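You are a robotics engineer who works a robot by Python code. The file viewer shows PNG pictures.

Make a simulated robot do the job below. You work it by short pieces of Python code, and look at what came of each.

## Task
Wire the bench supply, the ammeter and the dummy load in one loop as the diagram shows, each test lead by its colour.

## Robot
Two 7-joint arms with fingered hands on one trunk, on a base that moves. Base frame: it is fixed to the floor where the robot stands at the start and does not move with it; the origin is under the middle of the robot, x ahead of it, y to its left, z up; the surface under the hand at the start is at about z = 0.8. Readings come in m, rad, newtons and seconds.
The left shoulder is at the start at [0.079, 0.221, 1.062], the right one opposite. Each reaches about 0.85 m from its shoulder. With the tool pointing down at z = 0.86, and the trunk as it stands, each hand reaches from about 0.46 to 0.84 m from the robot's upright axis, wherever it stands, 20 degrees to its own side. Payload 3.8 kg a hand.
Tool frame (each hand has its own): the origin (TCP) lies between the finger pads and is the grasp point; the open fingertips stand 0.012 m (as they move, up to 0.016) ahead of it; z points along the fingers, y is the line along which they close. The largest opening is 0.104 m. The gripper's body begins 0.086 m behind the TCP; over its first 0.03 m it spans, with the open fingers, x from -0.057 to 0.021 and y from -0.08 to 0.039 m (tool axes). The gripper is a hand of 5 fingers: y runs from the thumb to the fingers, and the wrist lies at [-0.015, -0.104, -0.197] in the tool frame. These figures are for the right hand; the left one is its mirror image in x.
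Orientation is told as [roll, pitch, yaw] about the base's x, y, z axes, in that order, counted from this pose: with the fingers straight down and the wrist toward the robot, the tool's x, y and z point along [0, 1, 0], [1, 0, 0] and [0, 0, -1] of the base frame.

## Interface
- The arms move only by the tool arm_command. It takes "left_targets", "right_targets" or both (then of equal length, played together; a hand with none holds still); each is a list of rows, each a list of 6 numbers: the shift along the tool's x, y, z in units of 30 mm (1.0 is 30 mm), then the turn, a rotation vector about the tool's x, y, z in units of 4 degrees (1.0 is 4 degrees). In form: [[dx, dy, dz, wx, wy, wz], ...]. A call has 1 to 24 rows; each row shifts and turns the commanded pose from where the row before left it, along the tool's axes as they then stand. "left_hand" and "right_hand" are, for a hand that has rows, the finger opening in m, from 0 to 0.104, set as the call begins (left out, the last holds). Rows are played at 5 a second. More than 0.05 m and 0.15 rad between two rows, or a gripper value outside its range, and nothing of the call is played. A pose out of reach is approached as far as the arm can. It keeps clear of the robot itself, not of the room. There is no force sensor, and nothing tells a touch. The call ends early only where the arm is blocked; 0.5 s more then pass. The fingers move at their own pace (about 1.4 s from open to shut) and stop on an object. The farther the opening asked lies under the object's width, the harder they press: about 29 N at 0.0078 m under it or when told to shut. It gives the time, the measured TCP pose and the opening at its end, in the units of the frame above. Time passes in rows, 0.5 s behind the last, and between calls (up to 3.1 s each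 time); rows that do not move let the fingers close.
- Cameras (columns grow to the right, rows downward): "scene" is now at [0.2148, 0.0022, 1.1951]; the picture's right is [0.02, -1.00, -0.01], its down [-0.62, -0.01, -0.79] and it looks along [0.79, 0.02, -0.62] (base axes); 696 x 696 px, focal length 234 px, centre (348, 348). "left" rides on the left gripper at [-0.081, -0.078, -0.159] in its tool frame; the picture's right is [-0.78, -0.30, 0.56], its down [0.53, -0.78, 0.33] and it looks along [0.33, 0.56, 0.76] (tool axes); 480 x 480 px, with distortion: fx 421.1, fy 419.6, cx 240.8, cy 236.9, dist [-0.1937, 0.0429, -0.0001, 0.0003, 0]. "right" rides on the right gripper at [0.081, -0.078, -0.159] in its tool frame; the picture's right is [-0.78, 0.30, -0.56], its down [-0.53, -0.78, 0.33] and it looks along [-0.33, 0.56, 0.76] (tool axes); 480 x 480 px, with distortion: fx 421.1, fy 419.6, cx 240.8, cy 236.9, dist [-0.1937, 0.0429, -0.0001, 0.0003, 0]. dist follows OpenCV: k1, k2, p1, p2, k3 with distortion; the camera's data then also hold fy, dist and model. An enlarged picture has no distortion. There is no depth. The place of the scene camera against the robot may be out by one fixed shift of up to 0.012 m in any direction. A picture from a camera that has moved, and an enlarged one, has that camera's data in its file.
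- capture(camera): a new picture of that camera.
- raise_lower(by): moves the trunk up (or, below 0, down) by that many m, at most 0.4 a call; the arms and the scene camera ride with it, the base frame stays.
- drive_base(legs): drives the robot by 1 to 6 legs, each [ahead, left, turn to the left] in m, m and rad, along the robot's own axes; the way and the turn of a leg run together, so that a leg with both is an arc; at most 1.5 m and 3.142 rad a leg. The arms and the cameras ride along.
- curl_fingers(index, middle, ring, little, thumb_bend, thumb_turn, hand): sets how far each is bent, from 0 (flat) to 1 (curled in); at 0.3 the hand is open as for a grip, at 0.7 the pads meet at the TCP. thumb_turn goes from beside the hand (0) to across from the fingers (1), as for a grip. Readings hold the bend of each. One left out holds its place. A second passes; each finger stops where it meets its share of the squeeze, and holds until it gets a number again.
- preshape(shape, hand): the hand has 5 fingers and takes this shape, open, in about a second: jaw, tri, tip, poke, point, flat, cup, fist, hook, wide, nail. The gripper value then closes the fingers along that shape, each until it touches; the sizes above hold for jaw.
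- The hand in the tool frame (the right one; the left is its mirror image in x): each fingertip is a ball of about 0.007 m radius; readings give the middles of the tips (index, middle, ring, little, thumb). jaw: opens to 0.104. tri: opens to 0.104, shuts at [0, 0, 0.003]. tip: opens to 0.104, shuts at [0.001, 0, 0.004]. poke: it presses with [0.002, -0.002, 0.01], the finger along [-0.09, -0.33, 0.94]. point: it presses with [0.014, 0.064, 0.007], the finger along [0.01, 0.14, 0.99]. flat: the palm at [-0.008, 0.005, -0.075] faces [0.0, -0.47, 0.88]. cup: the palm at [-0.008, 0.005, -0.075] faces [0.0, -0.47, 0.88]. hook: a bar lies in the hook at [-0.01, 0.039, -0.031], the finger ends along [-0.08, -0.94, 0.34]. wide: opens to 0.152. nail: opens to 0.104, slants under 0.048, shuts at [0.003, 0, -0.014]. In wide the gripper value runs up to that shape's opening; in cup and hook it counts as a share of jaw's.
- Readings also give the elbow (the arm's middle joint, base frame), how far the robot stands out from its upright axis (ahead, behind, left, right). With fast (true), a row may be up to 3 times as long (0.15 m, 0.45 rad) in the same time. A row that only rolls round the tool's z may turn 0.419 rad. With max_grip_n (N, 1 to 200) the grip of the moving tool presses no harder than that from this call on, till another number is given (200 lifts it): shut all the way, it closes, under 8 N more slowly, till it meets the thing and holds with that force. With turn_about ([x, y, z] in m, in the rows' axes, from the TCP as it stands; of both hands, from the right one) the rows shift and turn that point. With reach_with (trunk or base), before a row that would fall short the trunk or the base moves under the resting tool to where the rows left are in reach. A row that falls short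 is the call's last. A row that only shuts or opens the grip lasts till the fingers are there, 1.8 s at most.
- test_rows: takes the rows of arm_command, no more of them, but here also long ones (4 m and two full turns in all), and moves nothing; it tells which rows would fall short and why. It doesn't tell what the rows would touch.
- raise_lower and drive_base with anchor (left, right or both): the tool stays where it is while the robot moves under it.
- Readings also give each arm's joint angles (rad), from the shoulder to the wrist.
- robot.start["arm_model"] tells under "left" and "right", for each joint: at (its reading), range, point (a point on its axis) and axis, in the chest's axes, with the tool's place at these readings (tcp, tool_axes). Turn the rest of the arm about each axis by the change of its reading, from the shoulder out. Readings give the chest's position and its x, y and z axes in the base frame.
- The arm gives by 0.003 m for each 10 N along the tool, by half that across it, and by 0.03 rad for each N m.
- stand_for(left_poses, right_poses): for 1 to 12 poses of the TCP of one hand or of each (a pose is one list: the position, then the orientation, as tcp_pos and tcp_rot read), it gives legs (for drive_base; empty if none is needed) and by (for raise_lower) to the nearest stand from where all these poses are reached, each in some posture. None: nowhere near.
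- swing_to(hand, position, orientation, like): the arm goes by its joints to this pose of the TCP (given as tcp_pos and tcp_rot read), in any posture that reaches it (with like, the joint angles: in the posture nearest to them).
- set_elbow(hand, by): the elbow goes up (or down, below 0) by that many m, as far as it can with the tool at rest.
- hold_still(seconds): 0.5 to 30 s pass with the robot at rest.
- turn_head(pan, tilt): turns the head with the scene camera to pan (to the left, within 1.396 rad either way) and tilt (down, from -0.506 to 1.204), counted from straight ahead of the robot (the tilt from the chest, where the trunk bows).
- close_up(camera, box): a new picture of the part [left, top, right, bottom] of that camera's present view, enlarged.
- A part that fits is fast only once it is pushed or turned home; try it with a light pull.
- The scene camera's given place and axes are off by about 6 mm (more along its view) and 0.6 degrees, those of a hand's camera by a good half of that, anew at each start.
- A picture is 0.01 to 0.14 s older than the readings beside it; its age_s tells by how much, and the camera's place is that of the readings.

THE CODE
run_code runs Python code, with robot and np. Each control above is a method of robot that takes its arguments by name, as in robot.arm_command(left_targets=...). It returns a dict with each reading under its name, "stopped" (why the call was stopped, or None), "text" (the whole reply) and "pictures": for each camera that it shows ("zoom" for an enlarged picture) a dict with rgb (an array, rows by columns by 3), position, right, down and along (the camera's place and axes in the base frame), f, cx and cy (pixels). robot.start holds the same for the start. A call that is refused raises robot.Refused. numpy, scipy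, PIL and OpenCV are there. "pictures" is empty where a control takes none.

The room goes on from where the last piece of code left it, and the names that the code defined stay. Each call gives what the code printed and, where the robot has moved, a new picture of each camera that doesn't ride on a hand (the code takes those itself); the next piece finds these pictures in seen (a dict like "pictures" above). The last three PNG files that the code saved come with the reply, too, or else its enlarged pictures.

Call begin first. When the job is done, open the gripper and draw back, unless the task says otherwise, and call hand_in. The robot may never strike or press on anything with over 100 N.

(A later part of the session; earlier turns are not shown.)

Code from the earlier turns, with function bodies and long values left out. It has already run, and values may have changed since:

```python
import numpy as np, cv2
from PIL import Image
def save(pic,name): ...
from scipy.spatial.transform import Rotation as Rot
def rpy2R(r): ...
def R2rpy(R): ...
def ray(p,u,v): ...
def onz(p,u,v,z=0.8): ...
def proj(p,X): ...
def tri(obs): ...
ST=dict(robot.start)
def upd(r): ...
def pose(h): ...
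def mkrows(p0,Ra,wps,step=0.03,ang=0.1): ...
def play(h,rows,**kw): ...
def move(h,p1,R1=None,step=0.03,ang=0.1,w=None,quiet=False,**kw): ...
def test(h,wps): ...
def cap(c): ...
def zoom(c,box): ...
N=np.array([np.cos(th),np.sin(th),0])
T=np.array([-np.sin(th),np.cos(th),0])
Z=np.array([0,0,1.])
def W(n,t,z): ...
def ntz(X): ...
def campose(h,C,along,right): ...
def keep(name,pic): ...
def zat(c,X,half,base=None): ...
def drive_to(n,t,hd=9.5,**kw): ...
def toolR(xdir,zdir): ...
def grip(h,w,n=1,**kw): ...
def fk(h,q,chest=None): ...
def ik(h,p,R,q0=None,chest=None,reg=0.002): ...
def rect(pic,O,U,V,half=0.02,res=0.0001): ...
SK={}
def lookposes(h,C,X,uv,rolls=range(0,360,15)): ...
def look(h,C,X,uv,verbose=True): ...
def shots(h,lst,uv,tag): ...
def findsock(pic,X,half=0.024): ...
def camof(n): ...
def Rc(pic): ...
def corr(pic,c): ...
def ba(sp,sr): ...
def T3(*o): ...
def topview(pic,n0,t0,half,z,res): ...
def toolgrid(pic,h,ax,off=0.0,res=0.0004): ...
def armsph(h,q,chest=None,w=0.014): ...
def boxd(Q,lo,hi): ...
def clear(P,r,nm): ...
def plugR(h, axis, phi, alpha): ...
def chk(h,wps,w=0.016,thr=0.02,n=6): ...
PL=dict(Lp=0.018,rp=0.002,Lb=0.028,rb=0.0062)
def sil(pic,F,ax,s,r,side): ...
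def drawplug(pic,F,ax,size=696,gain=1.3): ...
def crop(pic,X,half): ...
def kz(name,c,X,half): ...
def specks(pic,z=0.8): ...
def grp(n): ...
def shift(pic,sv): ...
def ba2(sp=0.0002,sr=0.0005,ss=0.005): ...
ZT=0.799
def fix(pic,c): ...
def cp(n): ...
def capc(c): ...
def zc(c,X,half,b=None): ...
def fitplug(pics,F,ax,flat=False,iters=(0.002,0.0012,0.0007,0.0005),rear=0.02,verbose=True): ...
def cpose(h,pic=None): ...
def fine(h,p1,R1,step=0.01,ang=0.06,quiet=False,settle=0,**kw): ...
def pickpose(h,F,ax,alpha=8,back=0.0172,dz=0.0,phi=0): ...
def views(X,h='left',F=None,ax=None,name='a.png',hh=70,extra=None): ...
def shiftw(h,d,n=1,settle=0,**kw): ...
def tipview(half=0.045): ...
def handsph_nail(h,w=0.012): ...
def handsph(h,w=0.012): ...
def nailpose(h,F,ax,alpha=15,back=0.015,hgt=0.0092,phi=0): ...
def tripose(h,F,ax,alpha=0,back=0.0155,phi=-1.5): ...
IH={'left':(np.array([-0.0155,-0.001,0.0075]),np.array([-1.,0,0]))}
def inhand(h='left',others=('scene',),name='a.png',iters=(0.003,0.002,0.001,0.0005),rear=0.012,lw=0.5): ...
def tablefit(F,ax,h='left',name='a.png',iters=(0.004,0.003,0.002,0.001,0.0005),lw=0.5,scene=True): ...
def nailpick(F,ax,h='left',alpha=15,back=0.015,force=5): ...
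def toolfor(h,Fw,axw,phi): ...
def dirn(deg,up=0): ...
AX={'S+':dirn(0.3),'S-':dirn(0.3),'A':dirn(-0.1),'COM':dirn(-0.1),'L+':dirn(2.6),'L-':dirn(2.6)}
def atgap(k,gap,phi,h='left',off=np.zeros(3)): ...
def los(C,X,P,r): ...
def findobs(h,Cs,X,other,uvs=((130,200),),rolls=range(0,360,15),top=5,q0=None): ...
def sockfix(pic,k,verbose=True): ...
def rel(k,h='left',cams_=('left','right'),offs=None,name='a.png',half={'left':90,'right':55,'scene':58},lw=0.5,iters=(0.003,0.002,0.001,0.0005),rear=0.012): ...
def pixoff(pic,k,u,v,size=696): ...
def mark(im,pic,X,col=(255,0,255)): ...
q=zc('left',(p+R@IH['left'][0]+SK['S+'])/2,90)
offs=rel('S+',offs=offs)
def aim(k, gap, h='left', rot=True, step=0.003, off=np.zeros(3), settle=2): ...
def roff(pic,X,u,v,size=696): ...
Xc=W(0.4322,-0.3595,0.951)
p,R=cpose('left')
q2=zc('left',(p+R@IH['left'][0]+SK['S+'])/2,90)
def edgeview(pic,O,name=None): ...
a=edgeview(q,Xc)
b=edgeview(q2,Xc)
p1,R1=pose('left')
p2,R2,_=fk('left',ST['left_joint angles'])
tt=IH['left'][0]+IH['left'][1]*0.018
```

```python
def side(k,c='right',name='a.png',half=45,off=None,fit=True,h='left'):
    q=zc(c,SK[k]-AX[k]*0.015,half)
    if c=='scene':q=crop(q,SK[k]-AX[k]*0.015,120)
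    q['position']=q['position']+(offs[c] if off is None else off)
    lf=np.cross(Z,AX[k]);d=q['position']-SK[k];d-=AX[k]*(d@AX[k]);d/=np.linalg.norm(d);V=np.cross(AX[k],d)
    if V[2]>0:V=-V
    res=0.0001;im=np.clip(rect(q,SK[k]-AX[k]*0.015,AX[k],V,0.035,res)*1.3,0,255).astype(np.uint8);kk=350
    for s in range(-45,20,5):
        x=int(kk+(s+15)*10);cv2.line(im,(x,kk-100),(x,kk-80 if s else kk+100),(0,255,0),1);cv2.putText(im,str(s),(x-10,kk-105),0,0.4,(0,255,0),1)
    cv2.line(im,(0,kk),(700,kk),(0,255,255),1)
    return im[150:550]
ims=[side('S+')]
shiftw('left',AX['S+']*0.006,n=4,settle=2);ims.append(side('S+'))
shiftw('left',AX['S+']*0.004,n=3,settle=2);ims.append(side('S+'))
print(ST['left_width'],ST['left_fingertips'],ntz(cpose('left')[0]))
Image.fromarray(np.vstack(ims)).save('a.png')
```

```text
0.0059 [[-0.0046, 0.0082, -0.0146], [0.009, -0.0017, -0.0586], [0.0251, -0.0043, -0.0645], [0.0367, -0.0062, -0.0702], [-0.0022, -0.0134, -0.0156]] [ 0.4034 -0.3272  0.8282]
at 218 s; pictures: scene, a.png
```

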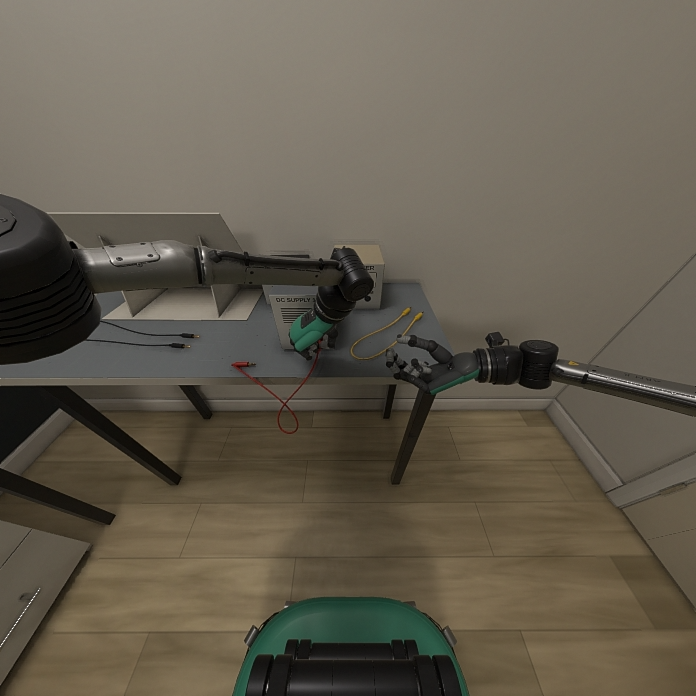

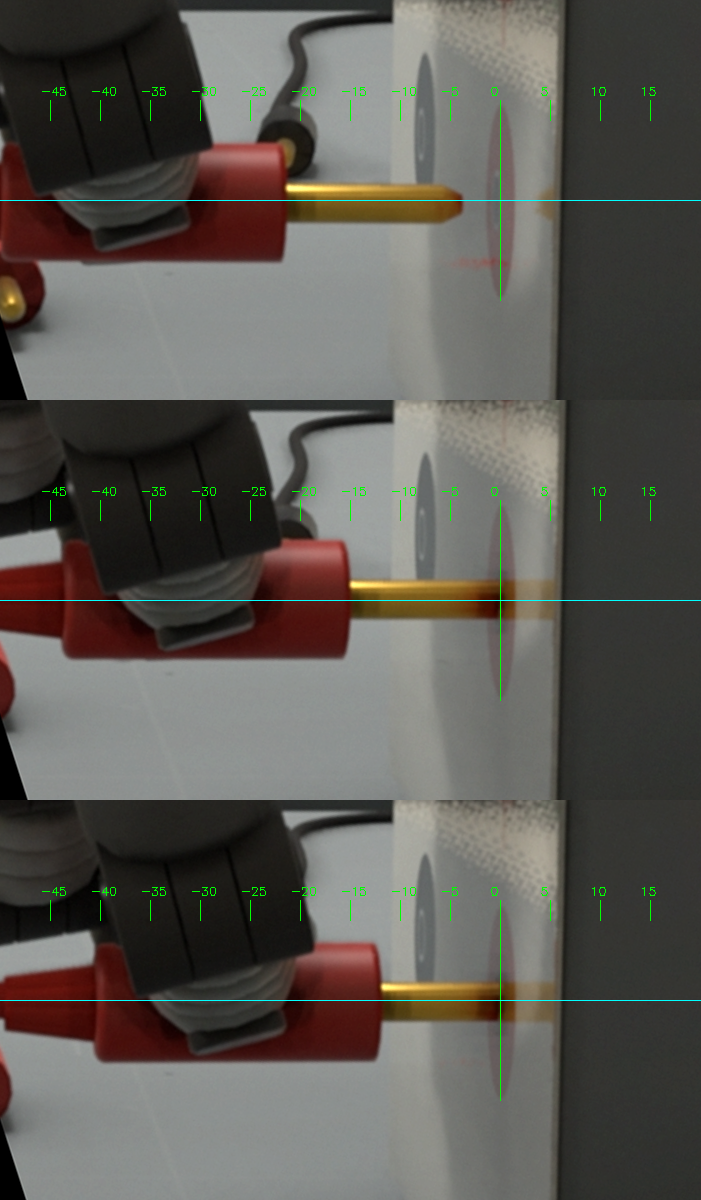

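```python
ims=[]
for d in(0.004,0.004,0.004):
    shiftw('left',AX['S+']*d,n=3,settle=2);ims.append(side('S+'))
    print(ST['left_width'],ST['left_fingertips'][0],ST['left_fingertips'][4],ntz(cpose('left')[0]))
Image.fromarray(np.vstack(ims)).save('a.png')
```

```text
0.0045 [-0.0093, 0.0087, -0.012] [-0.0034, -0.0121, -0.0149] [ 0.407  -0.3291  0.8281]
0.0053 [-0.0037, 0.0077, -0.0129] [-0.0009, -0.0118, -0.0168] [ 0.4107 -0.3287  0.8288]
0.0053 [-0.0037, 0.0077, -0.0129] [-0.0009, -0.0118, -0.0168] [ 0.4117 -0.3286  0.8278]
at 223 s; pictures: scene, a.png
```

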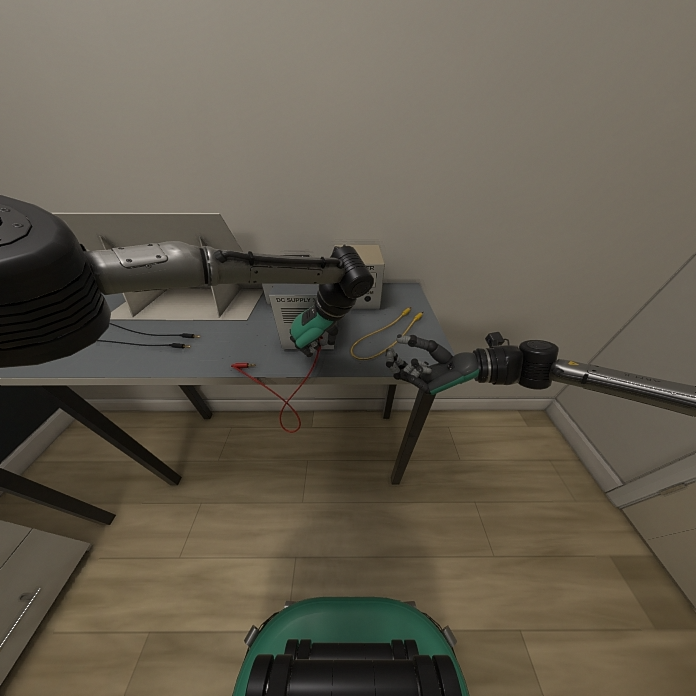

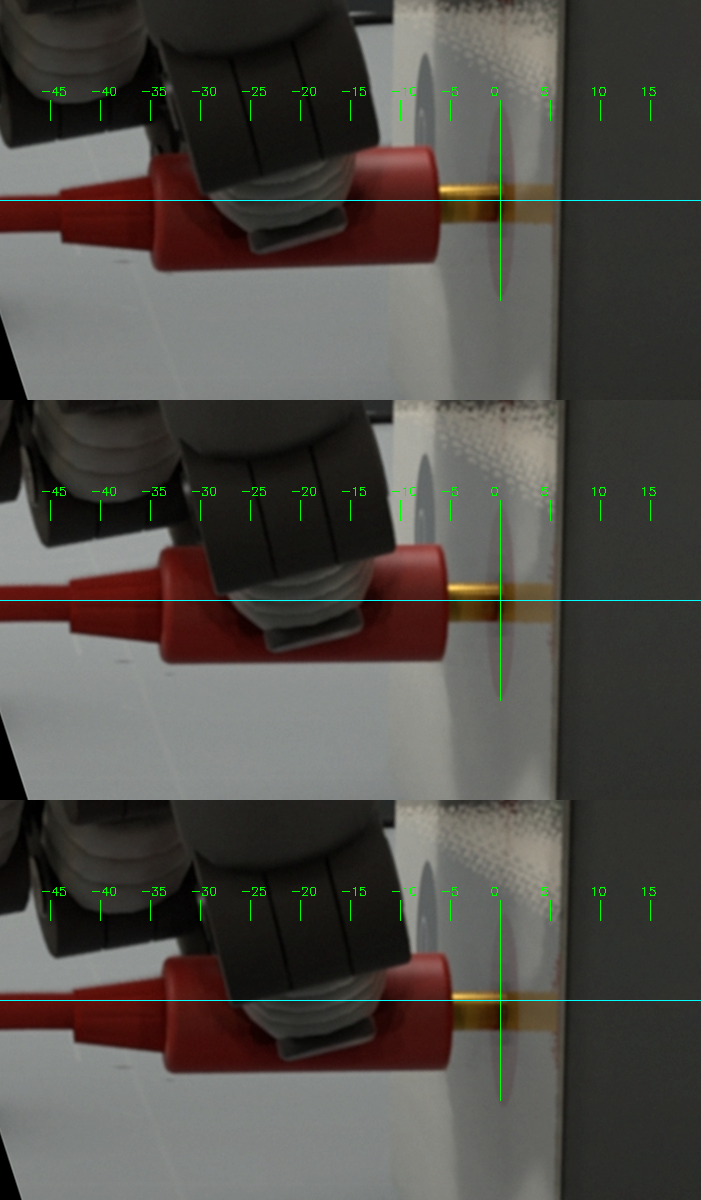

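```python
ims=[]
for d in(-0.003,-0.003,-0.002):
    shiftw('left',AX['S+']*d,n=3,settle=2);ims.append(side('S+'))
    p,R=cpose('left')
    print(ST['left_width'],ST['left_fingertips'][0],ST['left_fingertips'][4],ntz(p),ntz(pose('left')[0]),np.degrees(R2rpy(R)))
Image.fromarray(np.vstack(ims)).save('a.png')
```

```text
0.0053 [-0.0037, 0.0077, -0.0129] [-0.0009, -0.0118, -0.0168] [ 0.4118 -0.3288  0.827 ] [ 0.4114 -0.3292  0.8286] [-11.8584  10.2245 101.3825]
0.0053 [-0.0033, 0.0082, -0.0141] [-0.0033, -0.0118, -0.0154] [ 0.4117 -0.3294  0.8272] [ 0.4102 -0.3283  0.8276] [-11.8448  10.31   101.29  ]
0.0052 [-0.0033, 0.0082, -0.0141] [-0.0042, -0.011, -0.0157] [ 0.4103 -0.329   0.8279] [ 0.4086 -0.3291  0.8277] [-11.8462  10.2659 101.3486]
at 226 s; pictures: scene, a.png
```

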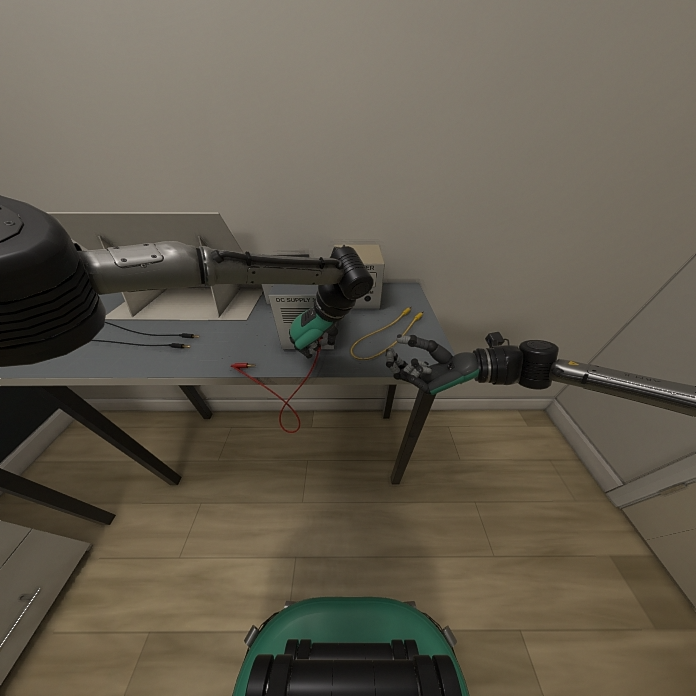

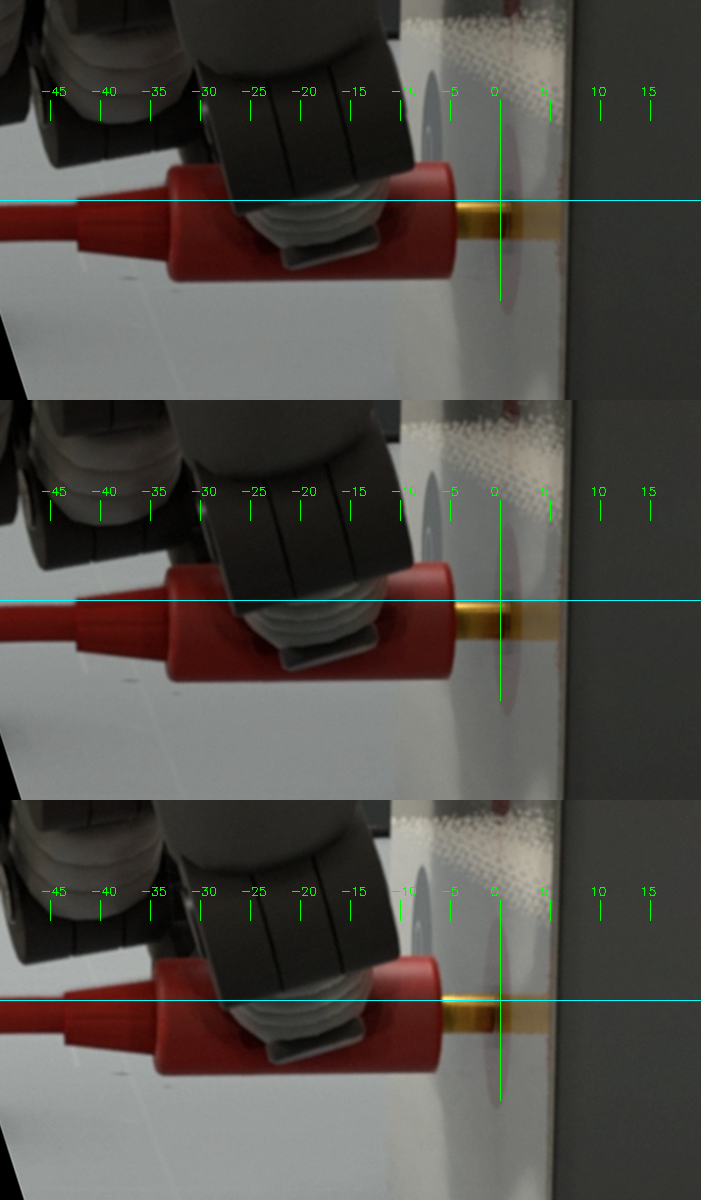

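```python
def side(k,c='right',half=45,h='left',auto=True):
    q=zc(c,SK[k]-AX[k]*0.015,half)
    if c=='scene':q=crop(q,SK[k]-AX[k]*0.015,120)
    off=offs.get(c,np.zeros(3))
    if 'ref' in offs and offs['ref'][0]==c:
        ref=offs['ref'][1]
        for key in('position','right','down','along'):q[key]=ref[key]
    else: q['position']=q['position']+off
    d=q['position']-SK[k];d-=AX[k]*(d@AX[k]);d/=np.linalg.norm(d);V=np.cross(AX[k],d)
    if V[2]>0:V=-V
    res=0.0001;im=np.clip(rect(q,SK[k]-AX[k]*0.015,AX[k],V,0.035,res)*1.3,0,255).astype(np.uint8);kk=350
    for s in range(-45,20,5):
        x=int(kk+(s+15)*10);cv2.line(im,(x,kk-100),(x,kk-80 if s else kk+100),(0,255,0),1);cv2.putText(im,str(s),(x-10,kk-105),0,0.4,(0,255,0),1)
    cv2.line(im,(0,kk),(700,kk),(0,255,255),1)
    global lastq;lastq=q
    return im[150:550]
shiftw('left',AX['S+']*0.002,n=2,settle=2)
ims=[side('S+')];offs['ref']=('right',lastq)
grip('left',0.022);grip('left',0.022,n=3);ims.append(side('S+'))
print(ntz(cpose('left')[0]),ST['left_fingertips'])
upd(robot.hold_still(seconds=3));ims.append(side('S+'))
Image.fromarray(np.vstack(ims)).save('a.png')
```

```text
[ 0.4075 -0.3284  0.8271] [[-0.0036, 0.0178, -0.0142], [0.0085, -0.0041, -0.0463], [0.0244, -0.0068, -0.055], [0.0353, -0.0075, -0.0613], [-0.0032, -0.0185, -0.0154]]
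at 233 s; pictures: scene, a.png
```

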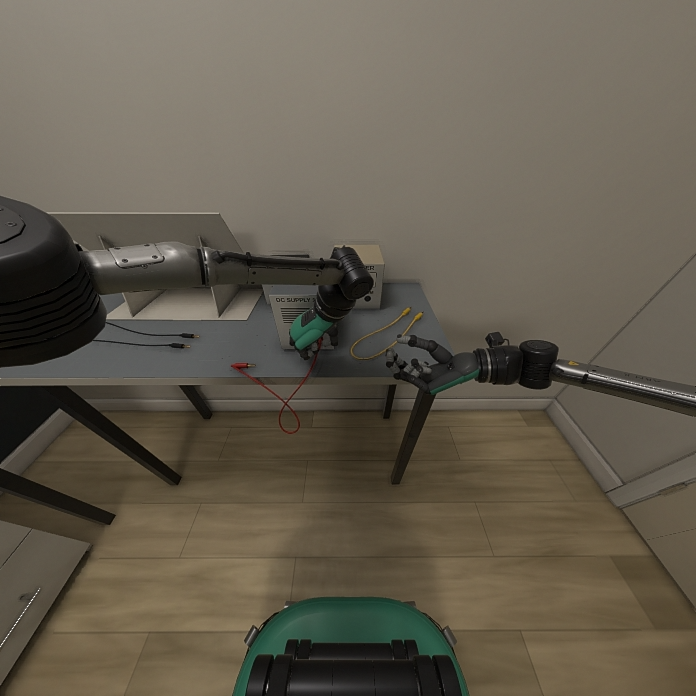

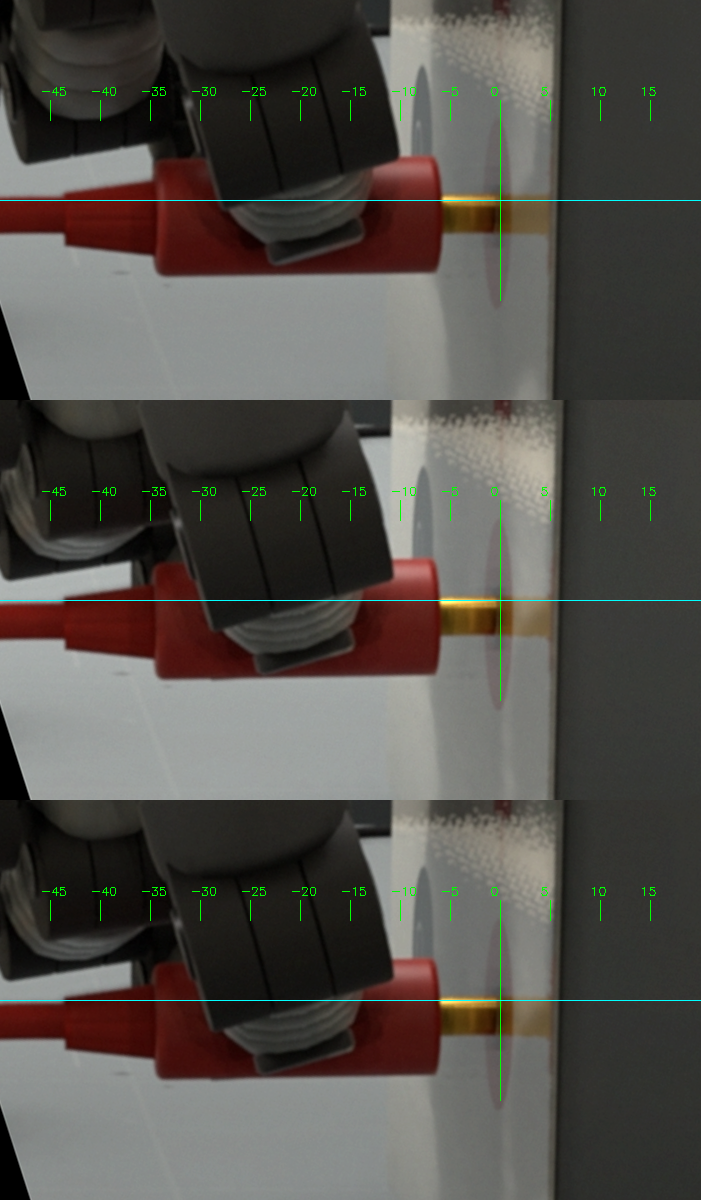

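```python
p,R=cpose('left')
shiftw('left',R[:,2]*0.0025,n=2,settle=2)
grip('left',0.0,max_grip_n=6);grip('left',0.0,n=3)
grip('left',0.0,n=4,max_grip_n=28)
ims=[side('S+')];print(ST['left_width'],ST['left_fingertips'][0],ST['left_fingertips'][4],ntz(cpose('left')[0]))
for d in(0.003,0.003,0.003):
    r=shiftw('left',AX['S+']*d,n=3,settle=3);ims.append(side('S+'))
    print(ST['left_width'],ST['left_fingertips'][0],ST['left_fingertips'][4],ntz(cpose('left')[0]),ntz(pose('left')[0]))
Image.fromarray(np.hstack([np.vstack(ims[:2]),np.vstack(ims[2:])])).save('a.png');print(r['text'][:300])
```

```text
0.0065 [-0.0044, 0.0096, -0.0137] [-0.002, -0.0105, -0.0159] [ 0.4104 -0.3287  0.8252]
0.0064 [-0.0044, 0.0096, -0.0137] [-0.002, -0.0105, -0.0159] [ 0.411  -0.3283  0.8253] [ 0.4109 -0.3285  0.8252]
0.0064 [-0.0044, 0.0096, -0.0137] [-0.002, -0.0105, -0.0159] [ 0.4114 -0.3293  0.826 ] [ 0.4124 -0.3291  0.8242]
0.0064 [-0.0044, 0.0096, -0.0137] [-0.002, -0.0105, -0.0159] [ 0.415  -0.3284  0.8251] [ 0.4158 -0.3291  0.8247]
time: 241.0
left_tcp_pos: [0.4644, -0.256, 0.8247]
left_tcp_rot: [-0.204, 0.177, 1.771]
left_width: 0.0064
left_shape: nail
left_bend: [0.75, 1.0, 1.0, 1.0, 0.5, 1.0]
left_fingertips: [[-0.0044, 0.0096, -0.0137], [0.0083, -0.0024, -0.0589], [0.0247, -0.0039, -0.066], [0.0375, -0.0052, -0.0704], [-0.
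at 241 s; pictures: scene, a.png
```

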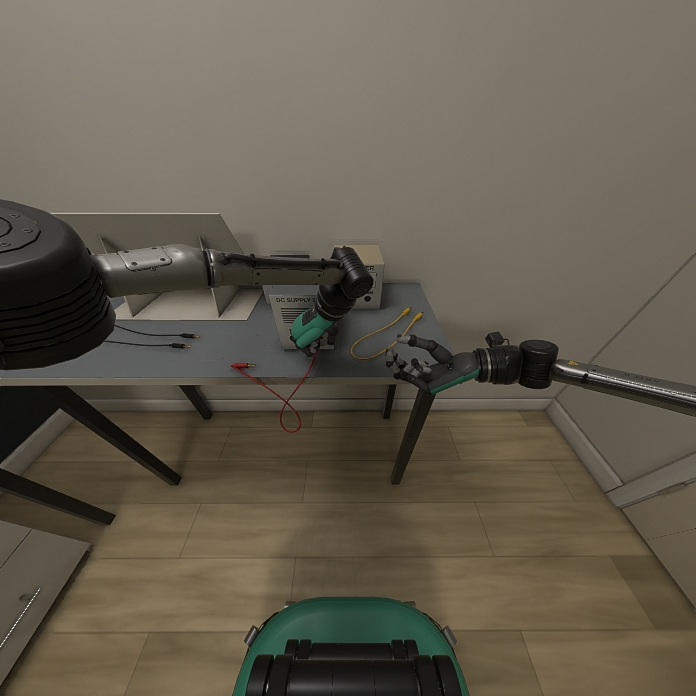

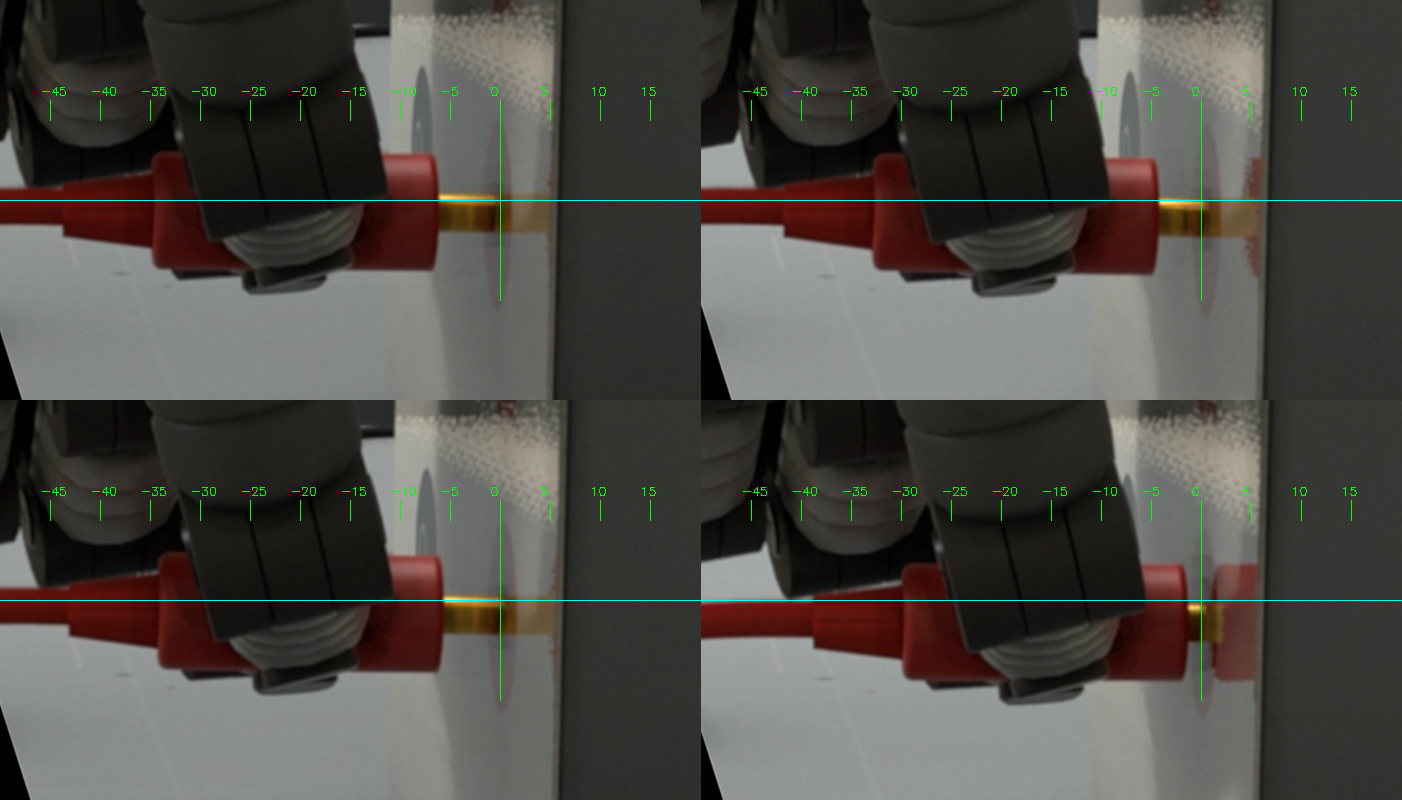

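```python
ims=[]
for d in(0.002,0.002):
    r=shiftw('left',AX['S+']*d,n=2,settle=3);ims.append(side('S+'))
    print(ST['left_width'],ST['left_fingertips'][0],ST['left_fingertips'][4],ntz(cpose('left')[0]),ntz(pose('left')[0]))
Image.fromarray(np.vstack(ims)).save('a.png')
```

```text
0.0064 [-0.0044, 0.0096, -0.0137] [-0.002, -0.0105, -0.0159] [ 0.4176 -0.3292  0.824 ] [ 0.4182 -0.3295  0.8246]
0.0064 [-0.0044, 0.0096, -0.0137] [-0.002, -0.0105, -0.0159] [ 0.4183 -0.3281  0.8252] [ 0.4185 -0.3277  0.8253]
at 243 s; pictures: scene, a.png
```

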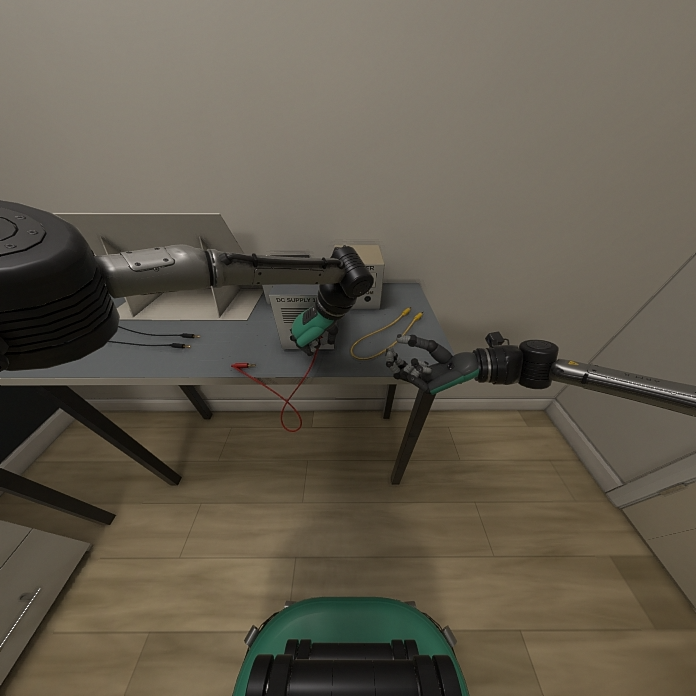

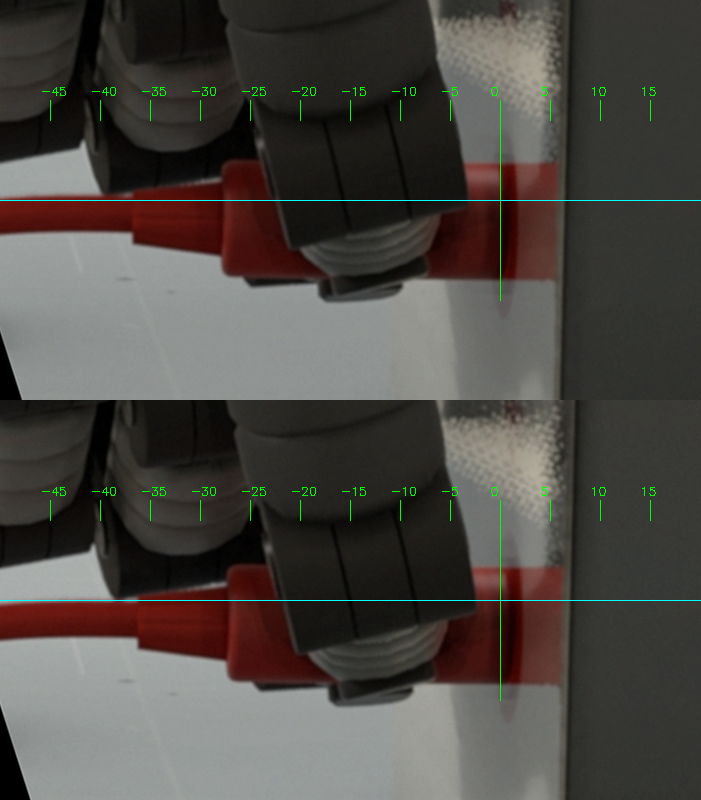

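```python
shiftw('left',-AX['S+']*0.003,n=2,settle=1)
grip('left',0.024);grip('left',0.024,n=2)
p,R=cpose('left')
shiftw('left',-R[:,2]*0.03,n=4);shiftw('left',Z*0.06-N*0.02+T*0.03,n=4,settle=1)
a=side('S+')
b=capc('scene');z=zc('scene',W(0.38,-0.24,0.8),70,b)
Image.fromarray(a).save('a.png');save(z,'b.png')
```

```text
at 249 s; pictures: scene, a.png, b.png
```

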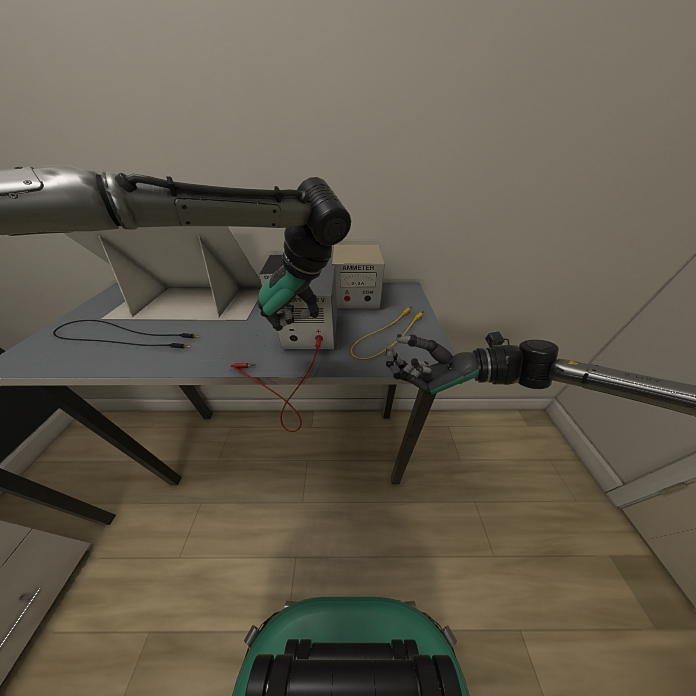

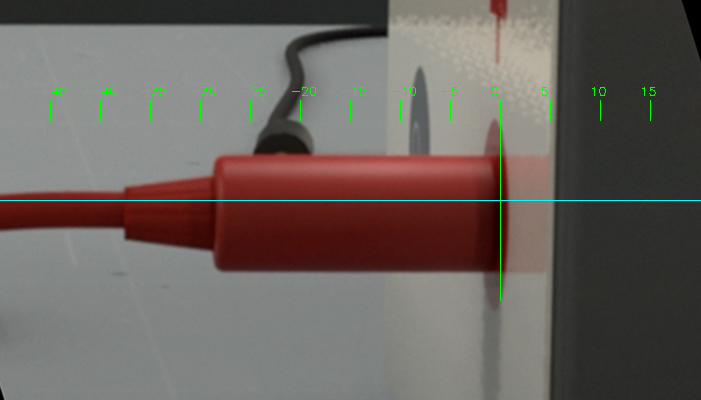

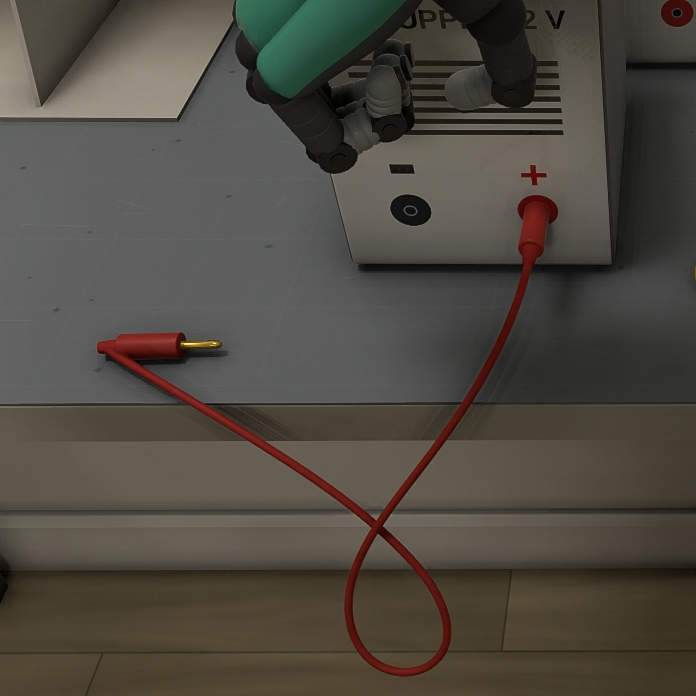

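```python
IH0=(np.array([-0.018,-0.002,-0.008]),np.array([-0.9659,0,0.2588]))
def clrtab(h,k,phis,w=0.012,ih=IH0,thr=0.02):
    sv=IH.get(h);m=np.array([1 if h=='left' else -1,1,1]);IH[h]=(ih[0]*m,ih[1]*m)
    for phi in phis:
        res=[]
        for gap,ww in((0.003,w),(-0.018,w),(-0.018,w+0.008)):
            p,R=atgap(k,gap,phi,h);P,r,nm=handsph_nail(h,ww);P=np.vstack([P,[0.014*m[0],-0.104,-0.197]]);c=clear(P@R.T+p,np.r_[r,0.055],nm+['wrist'])
            res.append({a:b for a,b in c.items() if b[0]<thr})
        print(h,k,phi,res)
    if sv is not None:IH[h]=sv
clrtab('left','A',[-25,-35,-45,-55]);clrtab('right','A',[-10,-20,-30,-40]);clrtab('left','L+',[35,45,55]);clrtab('right','L+',[20,40])
clrtab('left','L-',[15,25]);clrtab('left','COM',[0,15])
F=onz(z,183,346,ZT+.006);tip=onz(z,222,344,ZT+.006);print(ntz(F),ntz(tip));ax=(tip-F)/np.linalg.norm(tip-F)
im=rect(z,F,-T,-N,0.08,0.00025);Image.fromarray(im).save('b.png')
```

```text
left A -25 [{'supply': (-0.0111, 'index')}, {'supply': (-0.0031, 'ring'), 'amm': (0.0068, 'index')}, {'supply': (-0.0031, 'ring'), 'amm': (0.0068, 'index')}]
left A -35 [{'table': (0.0188, 'thumb'), 'supply': (-0.0033, 'index')}, {'table': (0.0188, 'thumb'), 'supply': (0.0003, 'ring'), 'amm': (0.0068, 'index')}, {'table': (0.0165, 'thumb'), 'supply': (0.0003, 'ring'), 'amm': (0.0068, 'index')}]
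left A -45 [{'table': (0.0138, 'thumb'), 'supply': (0.0042, 'index')}, {'table': (0.0138, 'thumb'), 'supply': (0.0043, 'ring'), 'amm': (0.0068, 'index')}, {'table': (0.0109, 'thumb'), 'supply': (0.0043, 'ring'), 'amm': (0.0068, 'index')}]
left A -55 [{'table': (0.0003, 'wrist'), 'supply': (0.0088, 'index')}, {'table': (0.0003, 'wrist'), 'supply': (0.0089, 'ring'), 'amm': (0.0068, 'index')}, {'table': (0.0003, 'wrist'), 'supply': (0.0089, 'ring'), 'amm': (0.0068, 'index')}]
right A -10 [{'supply': (-0.0304, 'flange')}, {'supply': (-0.0304, 'flange'), 'amm': (0.0069, 'index')}, {'supply': (-0.0304, 'flange'), 'amm': (0.0069, 'index')}]
right A -20 [{'supply': (-0.0189, 'flange')}, {'supply': (-0.0189, 'flange'), 'amm': (0.0069, 'index')}, {'supply': (-0.0189, 'flange'), 'amm': (0.0069, 'index')}]
right A -30 [{'table': (0.0192, 'index'), 'supply': (-0.0007, 'thumb')}, {'table': (0.0192, 'index'), 'supply': (0.0008, 'flange'), 'amm': (0.0069, 'index')}, {'table': (0.0172, 'index'), 'supply': (0.0008, 'flange'), 'amm': (0.0069, 'index')}]
right A -40 [{'table': (0.0143, 'index'), 'supply': (0.0035, 'thumb')}, {'table': (0.0143, 'index'), 'supply': (0.0112, 'thumb'), 'amm': (0.0069, 'index')}, {'table': (0.0117, 'index'), 'supply': (0.0094, 'thumb'), 'amm': (0.0069, 'index')}]
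left L+ 35 [{'table': (0.0167, 'index'), 'supply': (-0.0222, 'flange')}, {'table': (0.0167, 'index'), 'supply': (-0.0216, 'flange'), 'load': (0.0061, 'thumb')}, {'table': (0.0144, 'index'), 'supply': (-0.0216, 'flange'), 'load': (0.0059, 'thumb')}]
left L+ 45 [{'table': (0.0121, 'index'), 'supply': (-0.006, 'flange')}, {'table': (0.0121, 'index'), 'supply': (-0.0051, 'flange'), 'load': (0.0062, 'thumb')}, {'table': (0.0092, 'index'), 'supply': (-0.0051, 'flange'), 'load': (0.006, 'thumb')}]
left L+ 55 [{'table': (0.0046, 'index'), 'supply': (-0.0025, 'ring'), 'board': (0.0108, 'cam')}, {'table': (0.0046, 'index'), 'supply': (0.0006, 'little'), 'load': (0.0062, 'thumb'), 'board': (0.0158, 'cam')}, {'table': (0.0026, 'index'), 'supply': (0.0006, 'little'), 'load': (0.0061, 'thumb'), 'board': (0.0158, 'cam')}]
right L+ 20 [{'supply': (-0.0332, 'little'), 'board': (-0.0209, 'cam')}, {'supply': (-0.0276, 'little'), 'load': (0.0041, 'index'), 'board': (-0.0225, 'cam')}, {'supply': (-0.0276, 'little'), 'load': (0.004, 'index'), 'board': (-0.0225, 'cam')}]
right L+ 40 [{'table': (0.0163, 'thumb'), 'supply': (-0.0263, 'little'), 'board': (-0.0075, 'wrist')}, {'table': (0.0163, 'thumb'), 'supply': (-0.0161, 'little'), 'load': (0.0044, 'index'), 'board': (-0.0278, 'wrist')}, {'table': (0.0137, 'thumb'), 'supply': (-0.0161, 'little'), 'load': (0.0043, 'index'), 'board': (-0.0278, 'wrist')}]
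left L- 15 [{'supply': (-0.0107, 'flange')}, {'supply': (-0.0098, 'flange'), 'load': (0.0085, 'thumb')}, {'supply': (-0.0098, 'flange'), 'load': (0.0084, 'thumb')}]
left L- 25 [{'supply': (0.011, 'flange')}, {'supply': (0.012, 'flange'), 'load': (0.0086, 'thumb')}, {'supply': (0.012, 'flange'), 'load': (0.0084, 'thumb')}]
left COM 0 [{}, {'amm': (0.0066, 'index')}, {'amm': (0.0066, 'index')}]
left COM 15 [{}, {'amm': (0.0066, 'index')}, {'amm': (0.0066, 'index')}]
[ 0.3764 -0.1673  0.805 ] [ 0.3776 -0.1847  0.805 ]
at 249 s; pictures: b.png
```

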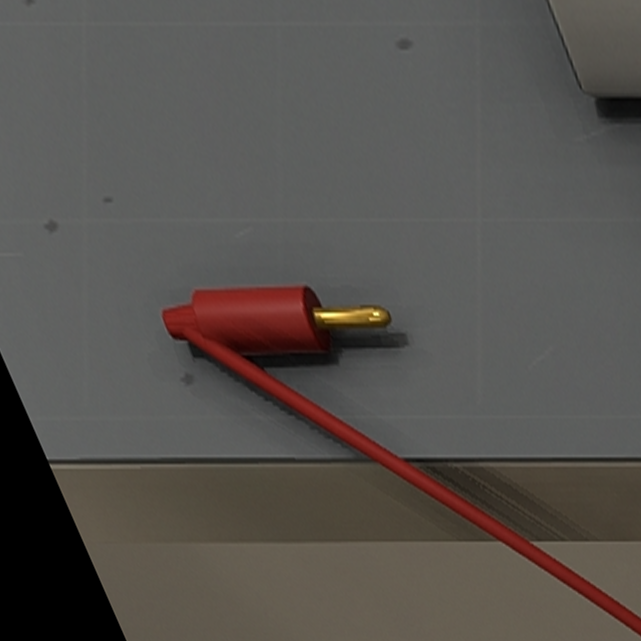

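```python
offs.pop('ref',None)
p,R=pose('right');move('right',p+Z*0.08-T*0.10-N*0.03,R)
Rk=plugR('left',-T,0,0)
move('left',W(0.365,-0.175,0.90),Rk)
upd(robot.preshape(shape='poke',hand='left'));print(ST['left_fingertips'],ST['left_bend'])
ft=np.array(ST['left_fingertips'][0])
def poke_at(X): return X-Rk@ft
fine('left',poke_at(W(0.3645,-0.175,0.83)),Rk,step=0.015,settle=1)
F,ax=tablefit(F,ax)
```

```text
right at [ 0.4038 -0.5286  0.9735] err [-0.0012 -0.0006 -0.0008] rot err deg [-0.16 -0.07  0.06] w 0.0204
left at [ 0.3895 -0.1114  0.9017] err [0.0006 0.001  0.0017] rot err deg [ 0.2  -0.14  0.13] w 0.0248
[[-0.0012, 0.0008, 0.0027], [0.0095, -0.0024, -0.0449], [0.0256, -0.0068, -0.0522], [0.0393, -0.0079, -0.0558], [-0.0136, -0.0002, -0.0363]] [0.7, 0.92, 0.93, 0.91, 1.0, 0.9]
left ntz [ 0.3639 -0.1725  0.8318] err mm [ 0.24  1.29 -0.86] rot [ 0.01 -0.25  0.23] w 0.0
fit F [ 0.3769 -0.1664  0.805 ] tip [ 0.3776 -0.1844  0.805 ] ax [ 0.0353 -0.9994 -0.    ] n 44 med res mm 0.020904489172346198 dr [ 0. -0.]
at 257 s; pictures: scene, a.png
```

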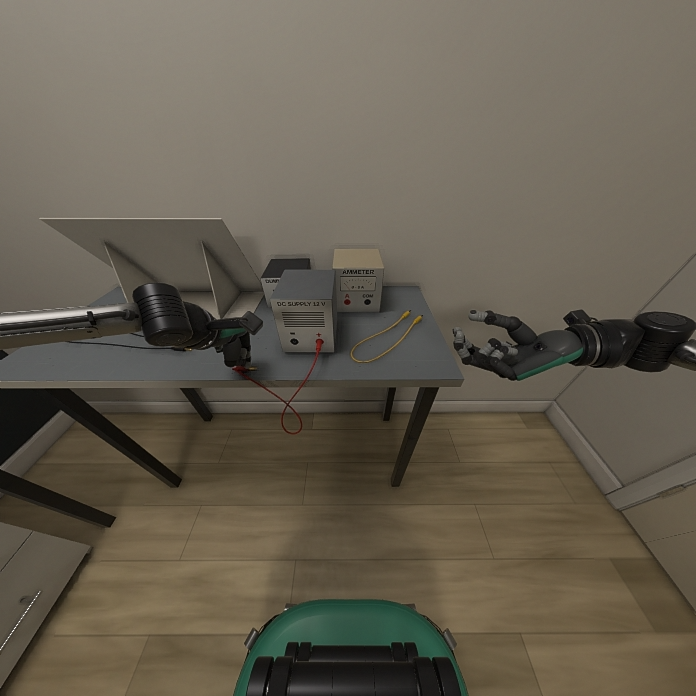

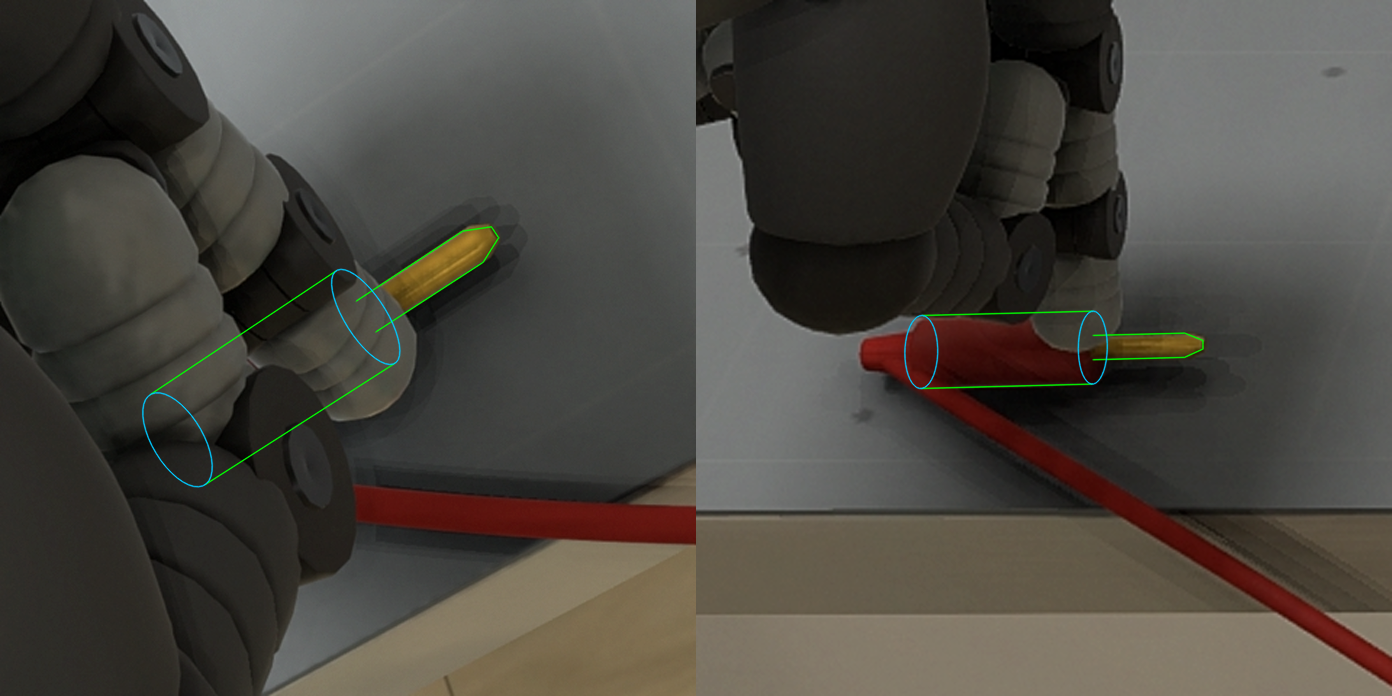

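```python
Rk=plugR('left',-T,-28,0)
p0=poke_at(W(0.3635,-0.174,0.83));print(ik('left',p0,Rk))
fine('left',p0,Rk,step=0.015,settle=1)
fine('left',poke_at(W(0.3635,-0.174,0.8095)),Rk,step=0.005,settle=1)
L=views(F,name='a.png')
```

```text
(array([ 1.958 ,  1.2603, -2.1142,  2.2498,  0.0826, -0.9381,  1.6807]), np.float64(6.15342592195622e-05))
left ntz [ 0.3598 -0.1719  0.8318] err mm [-1.77  0.9  -0.2 ] rot [ 0.13  0.48 -0.22] w 0.0
left ntz [ 0.3624 -0.1739  0.8122] err mm [ 0.9  -1.13  0.69] rot [ 0.24 -0.09 -0.09] w 0.0
at 261 s; pictures: scene, a.png
```

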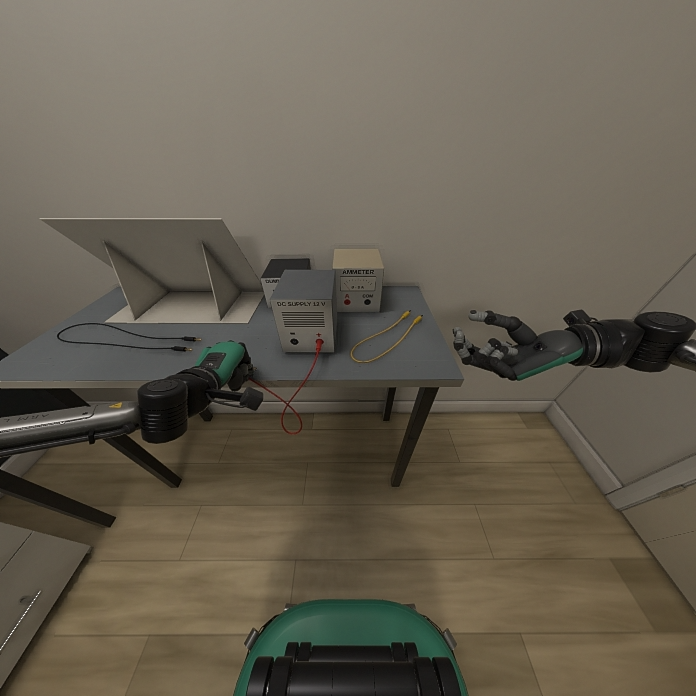

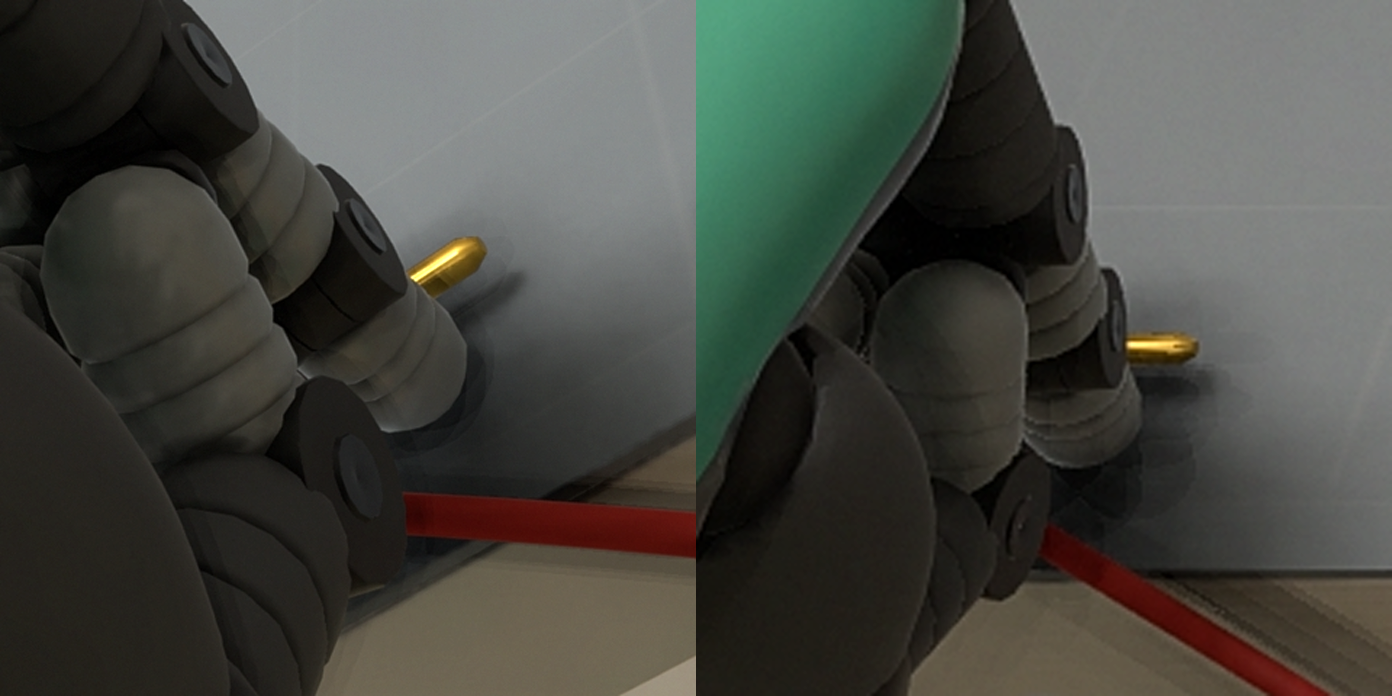

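```python
shiftw('left',-Z*0.002,n=1)
shiftw('left',N*0.022+T*0.001,n=7)
shiftw('left',N*0.018+T*0.006,n=6,settle=1)
shiftw('left',-N*0.005-T*0.004+Z*0.01,n=2);shiftw('left',Z*0.06,n=3)
move('left',W(0.40,-0.12,0.90),plugR('left',dirn(-60),0,15))
upd(robot.preshape(shape='nail',hand='left'));grip('left',0.024)
z=zc('scene',W(0.39,-0.18,0.8),58);a=capc('left')
Image.fromarray(np.hstack([rect(q,W(0.39,-0.16,ZT+.006),-T,-N,0.08,0.00025) for q in(z,a)])).save('a.png')
```

```text
left at [ 0.4142 -0.0505  0.8994] err [-0.0001  0.0018 -0.0006] rot err deg [ 0.05 -0.26  0.03] w 0.0
at 272 s; pictures: scene, a.png
```

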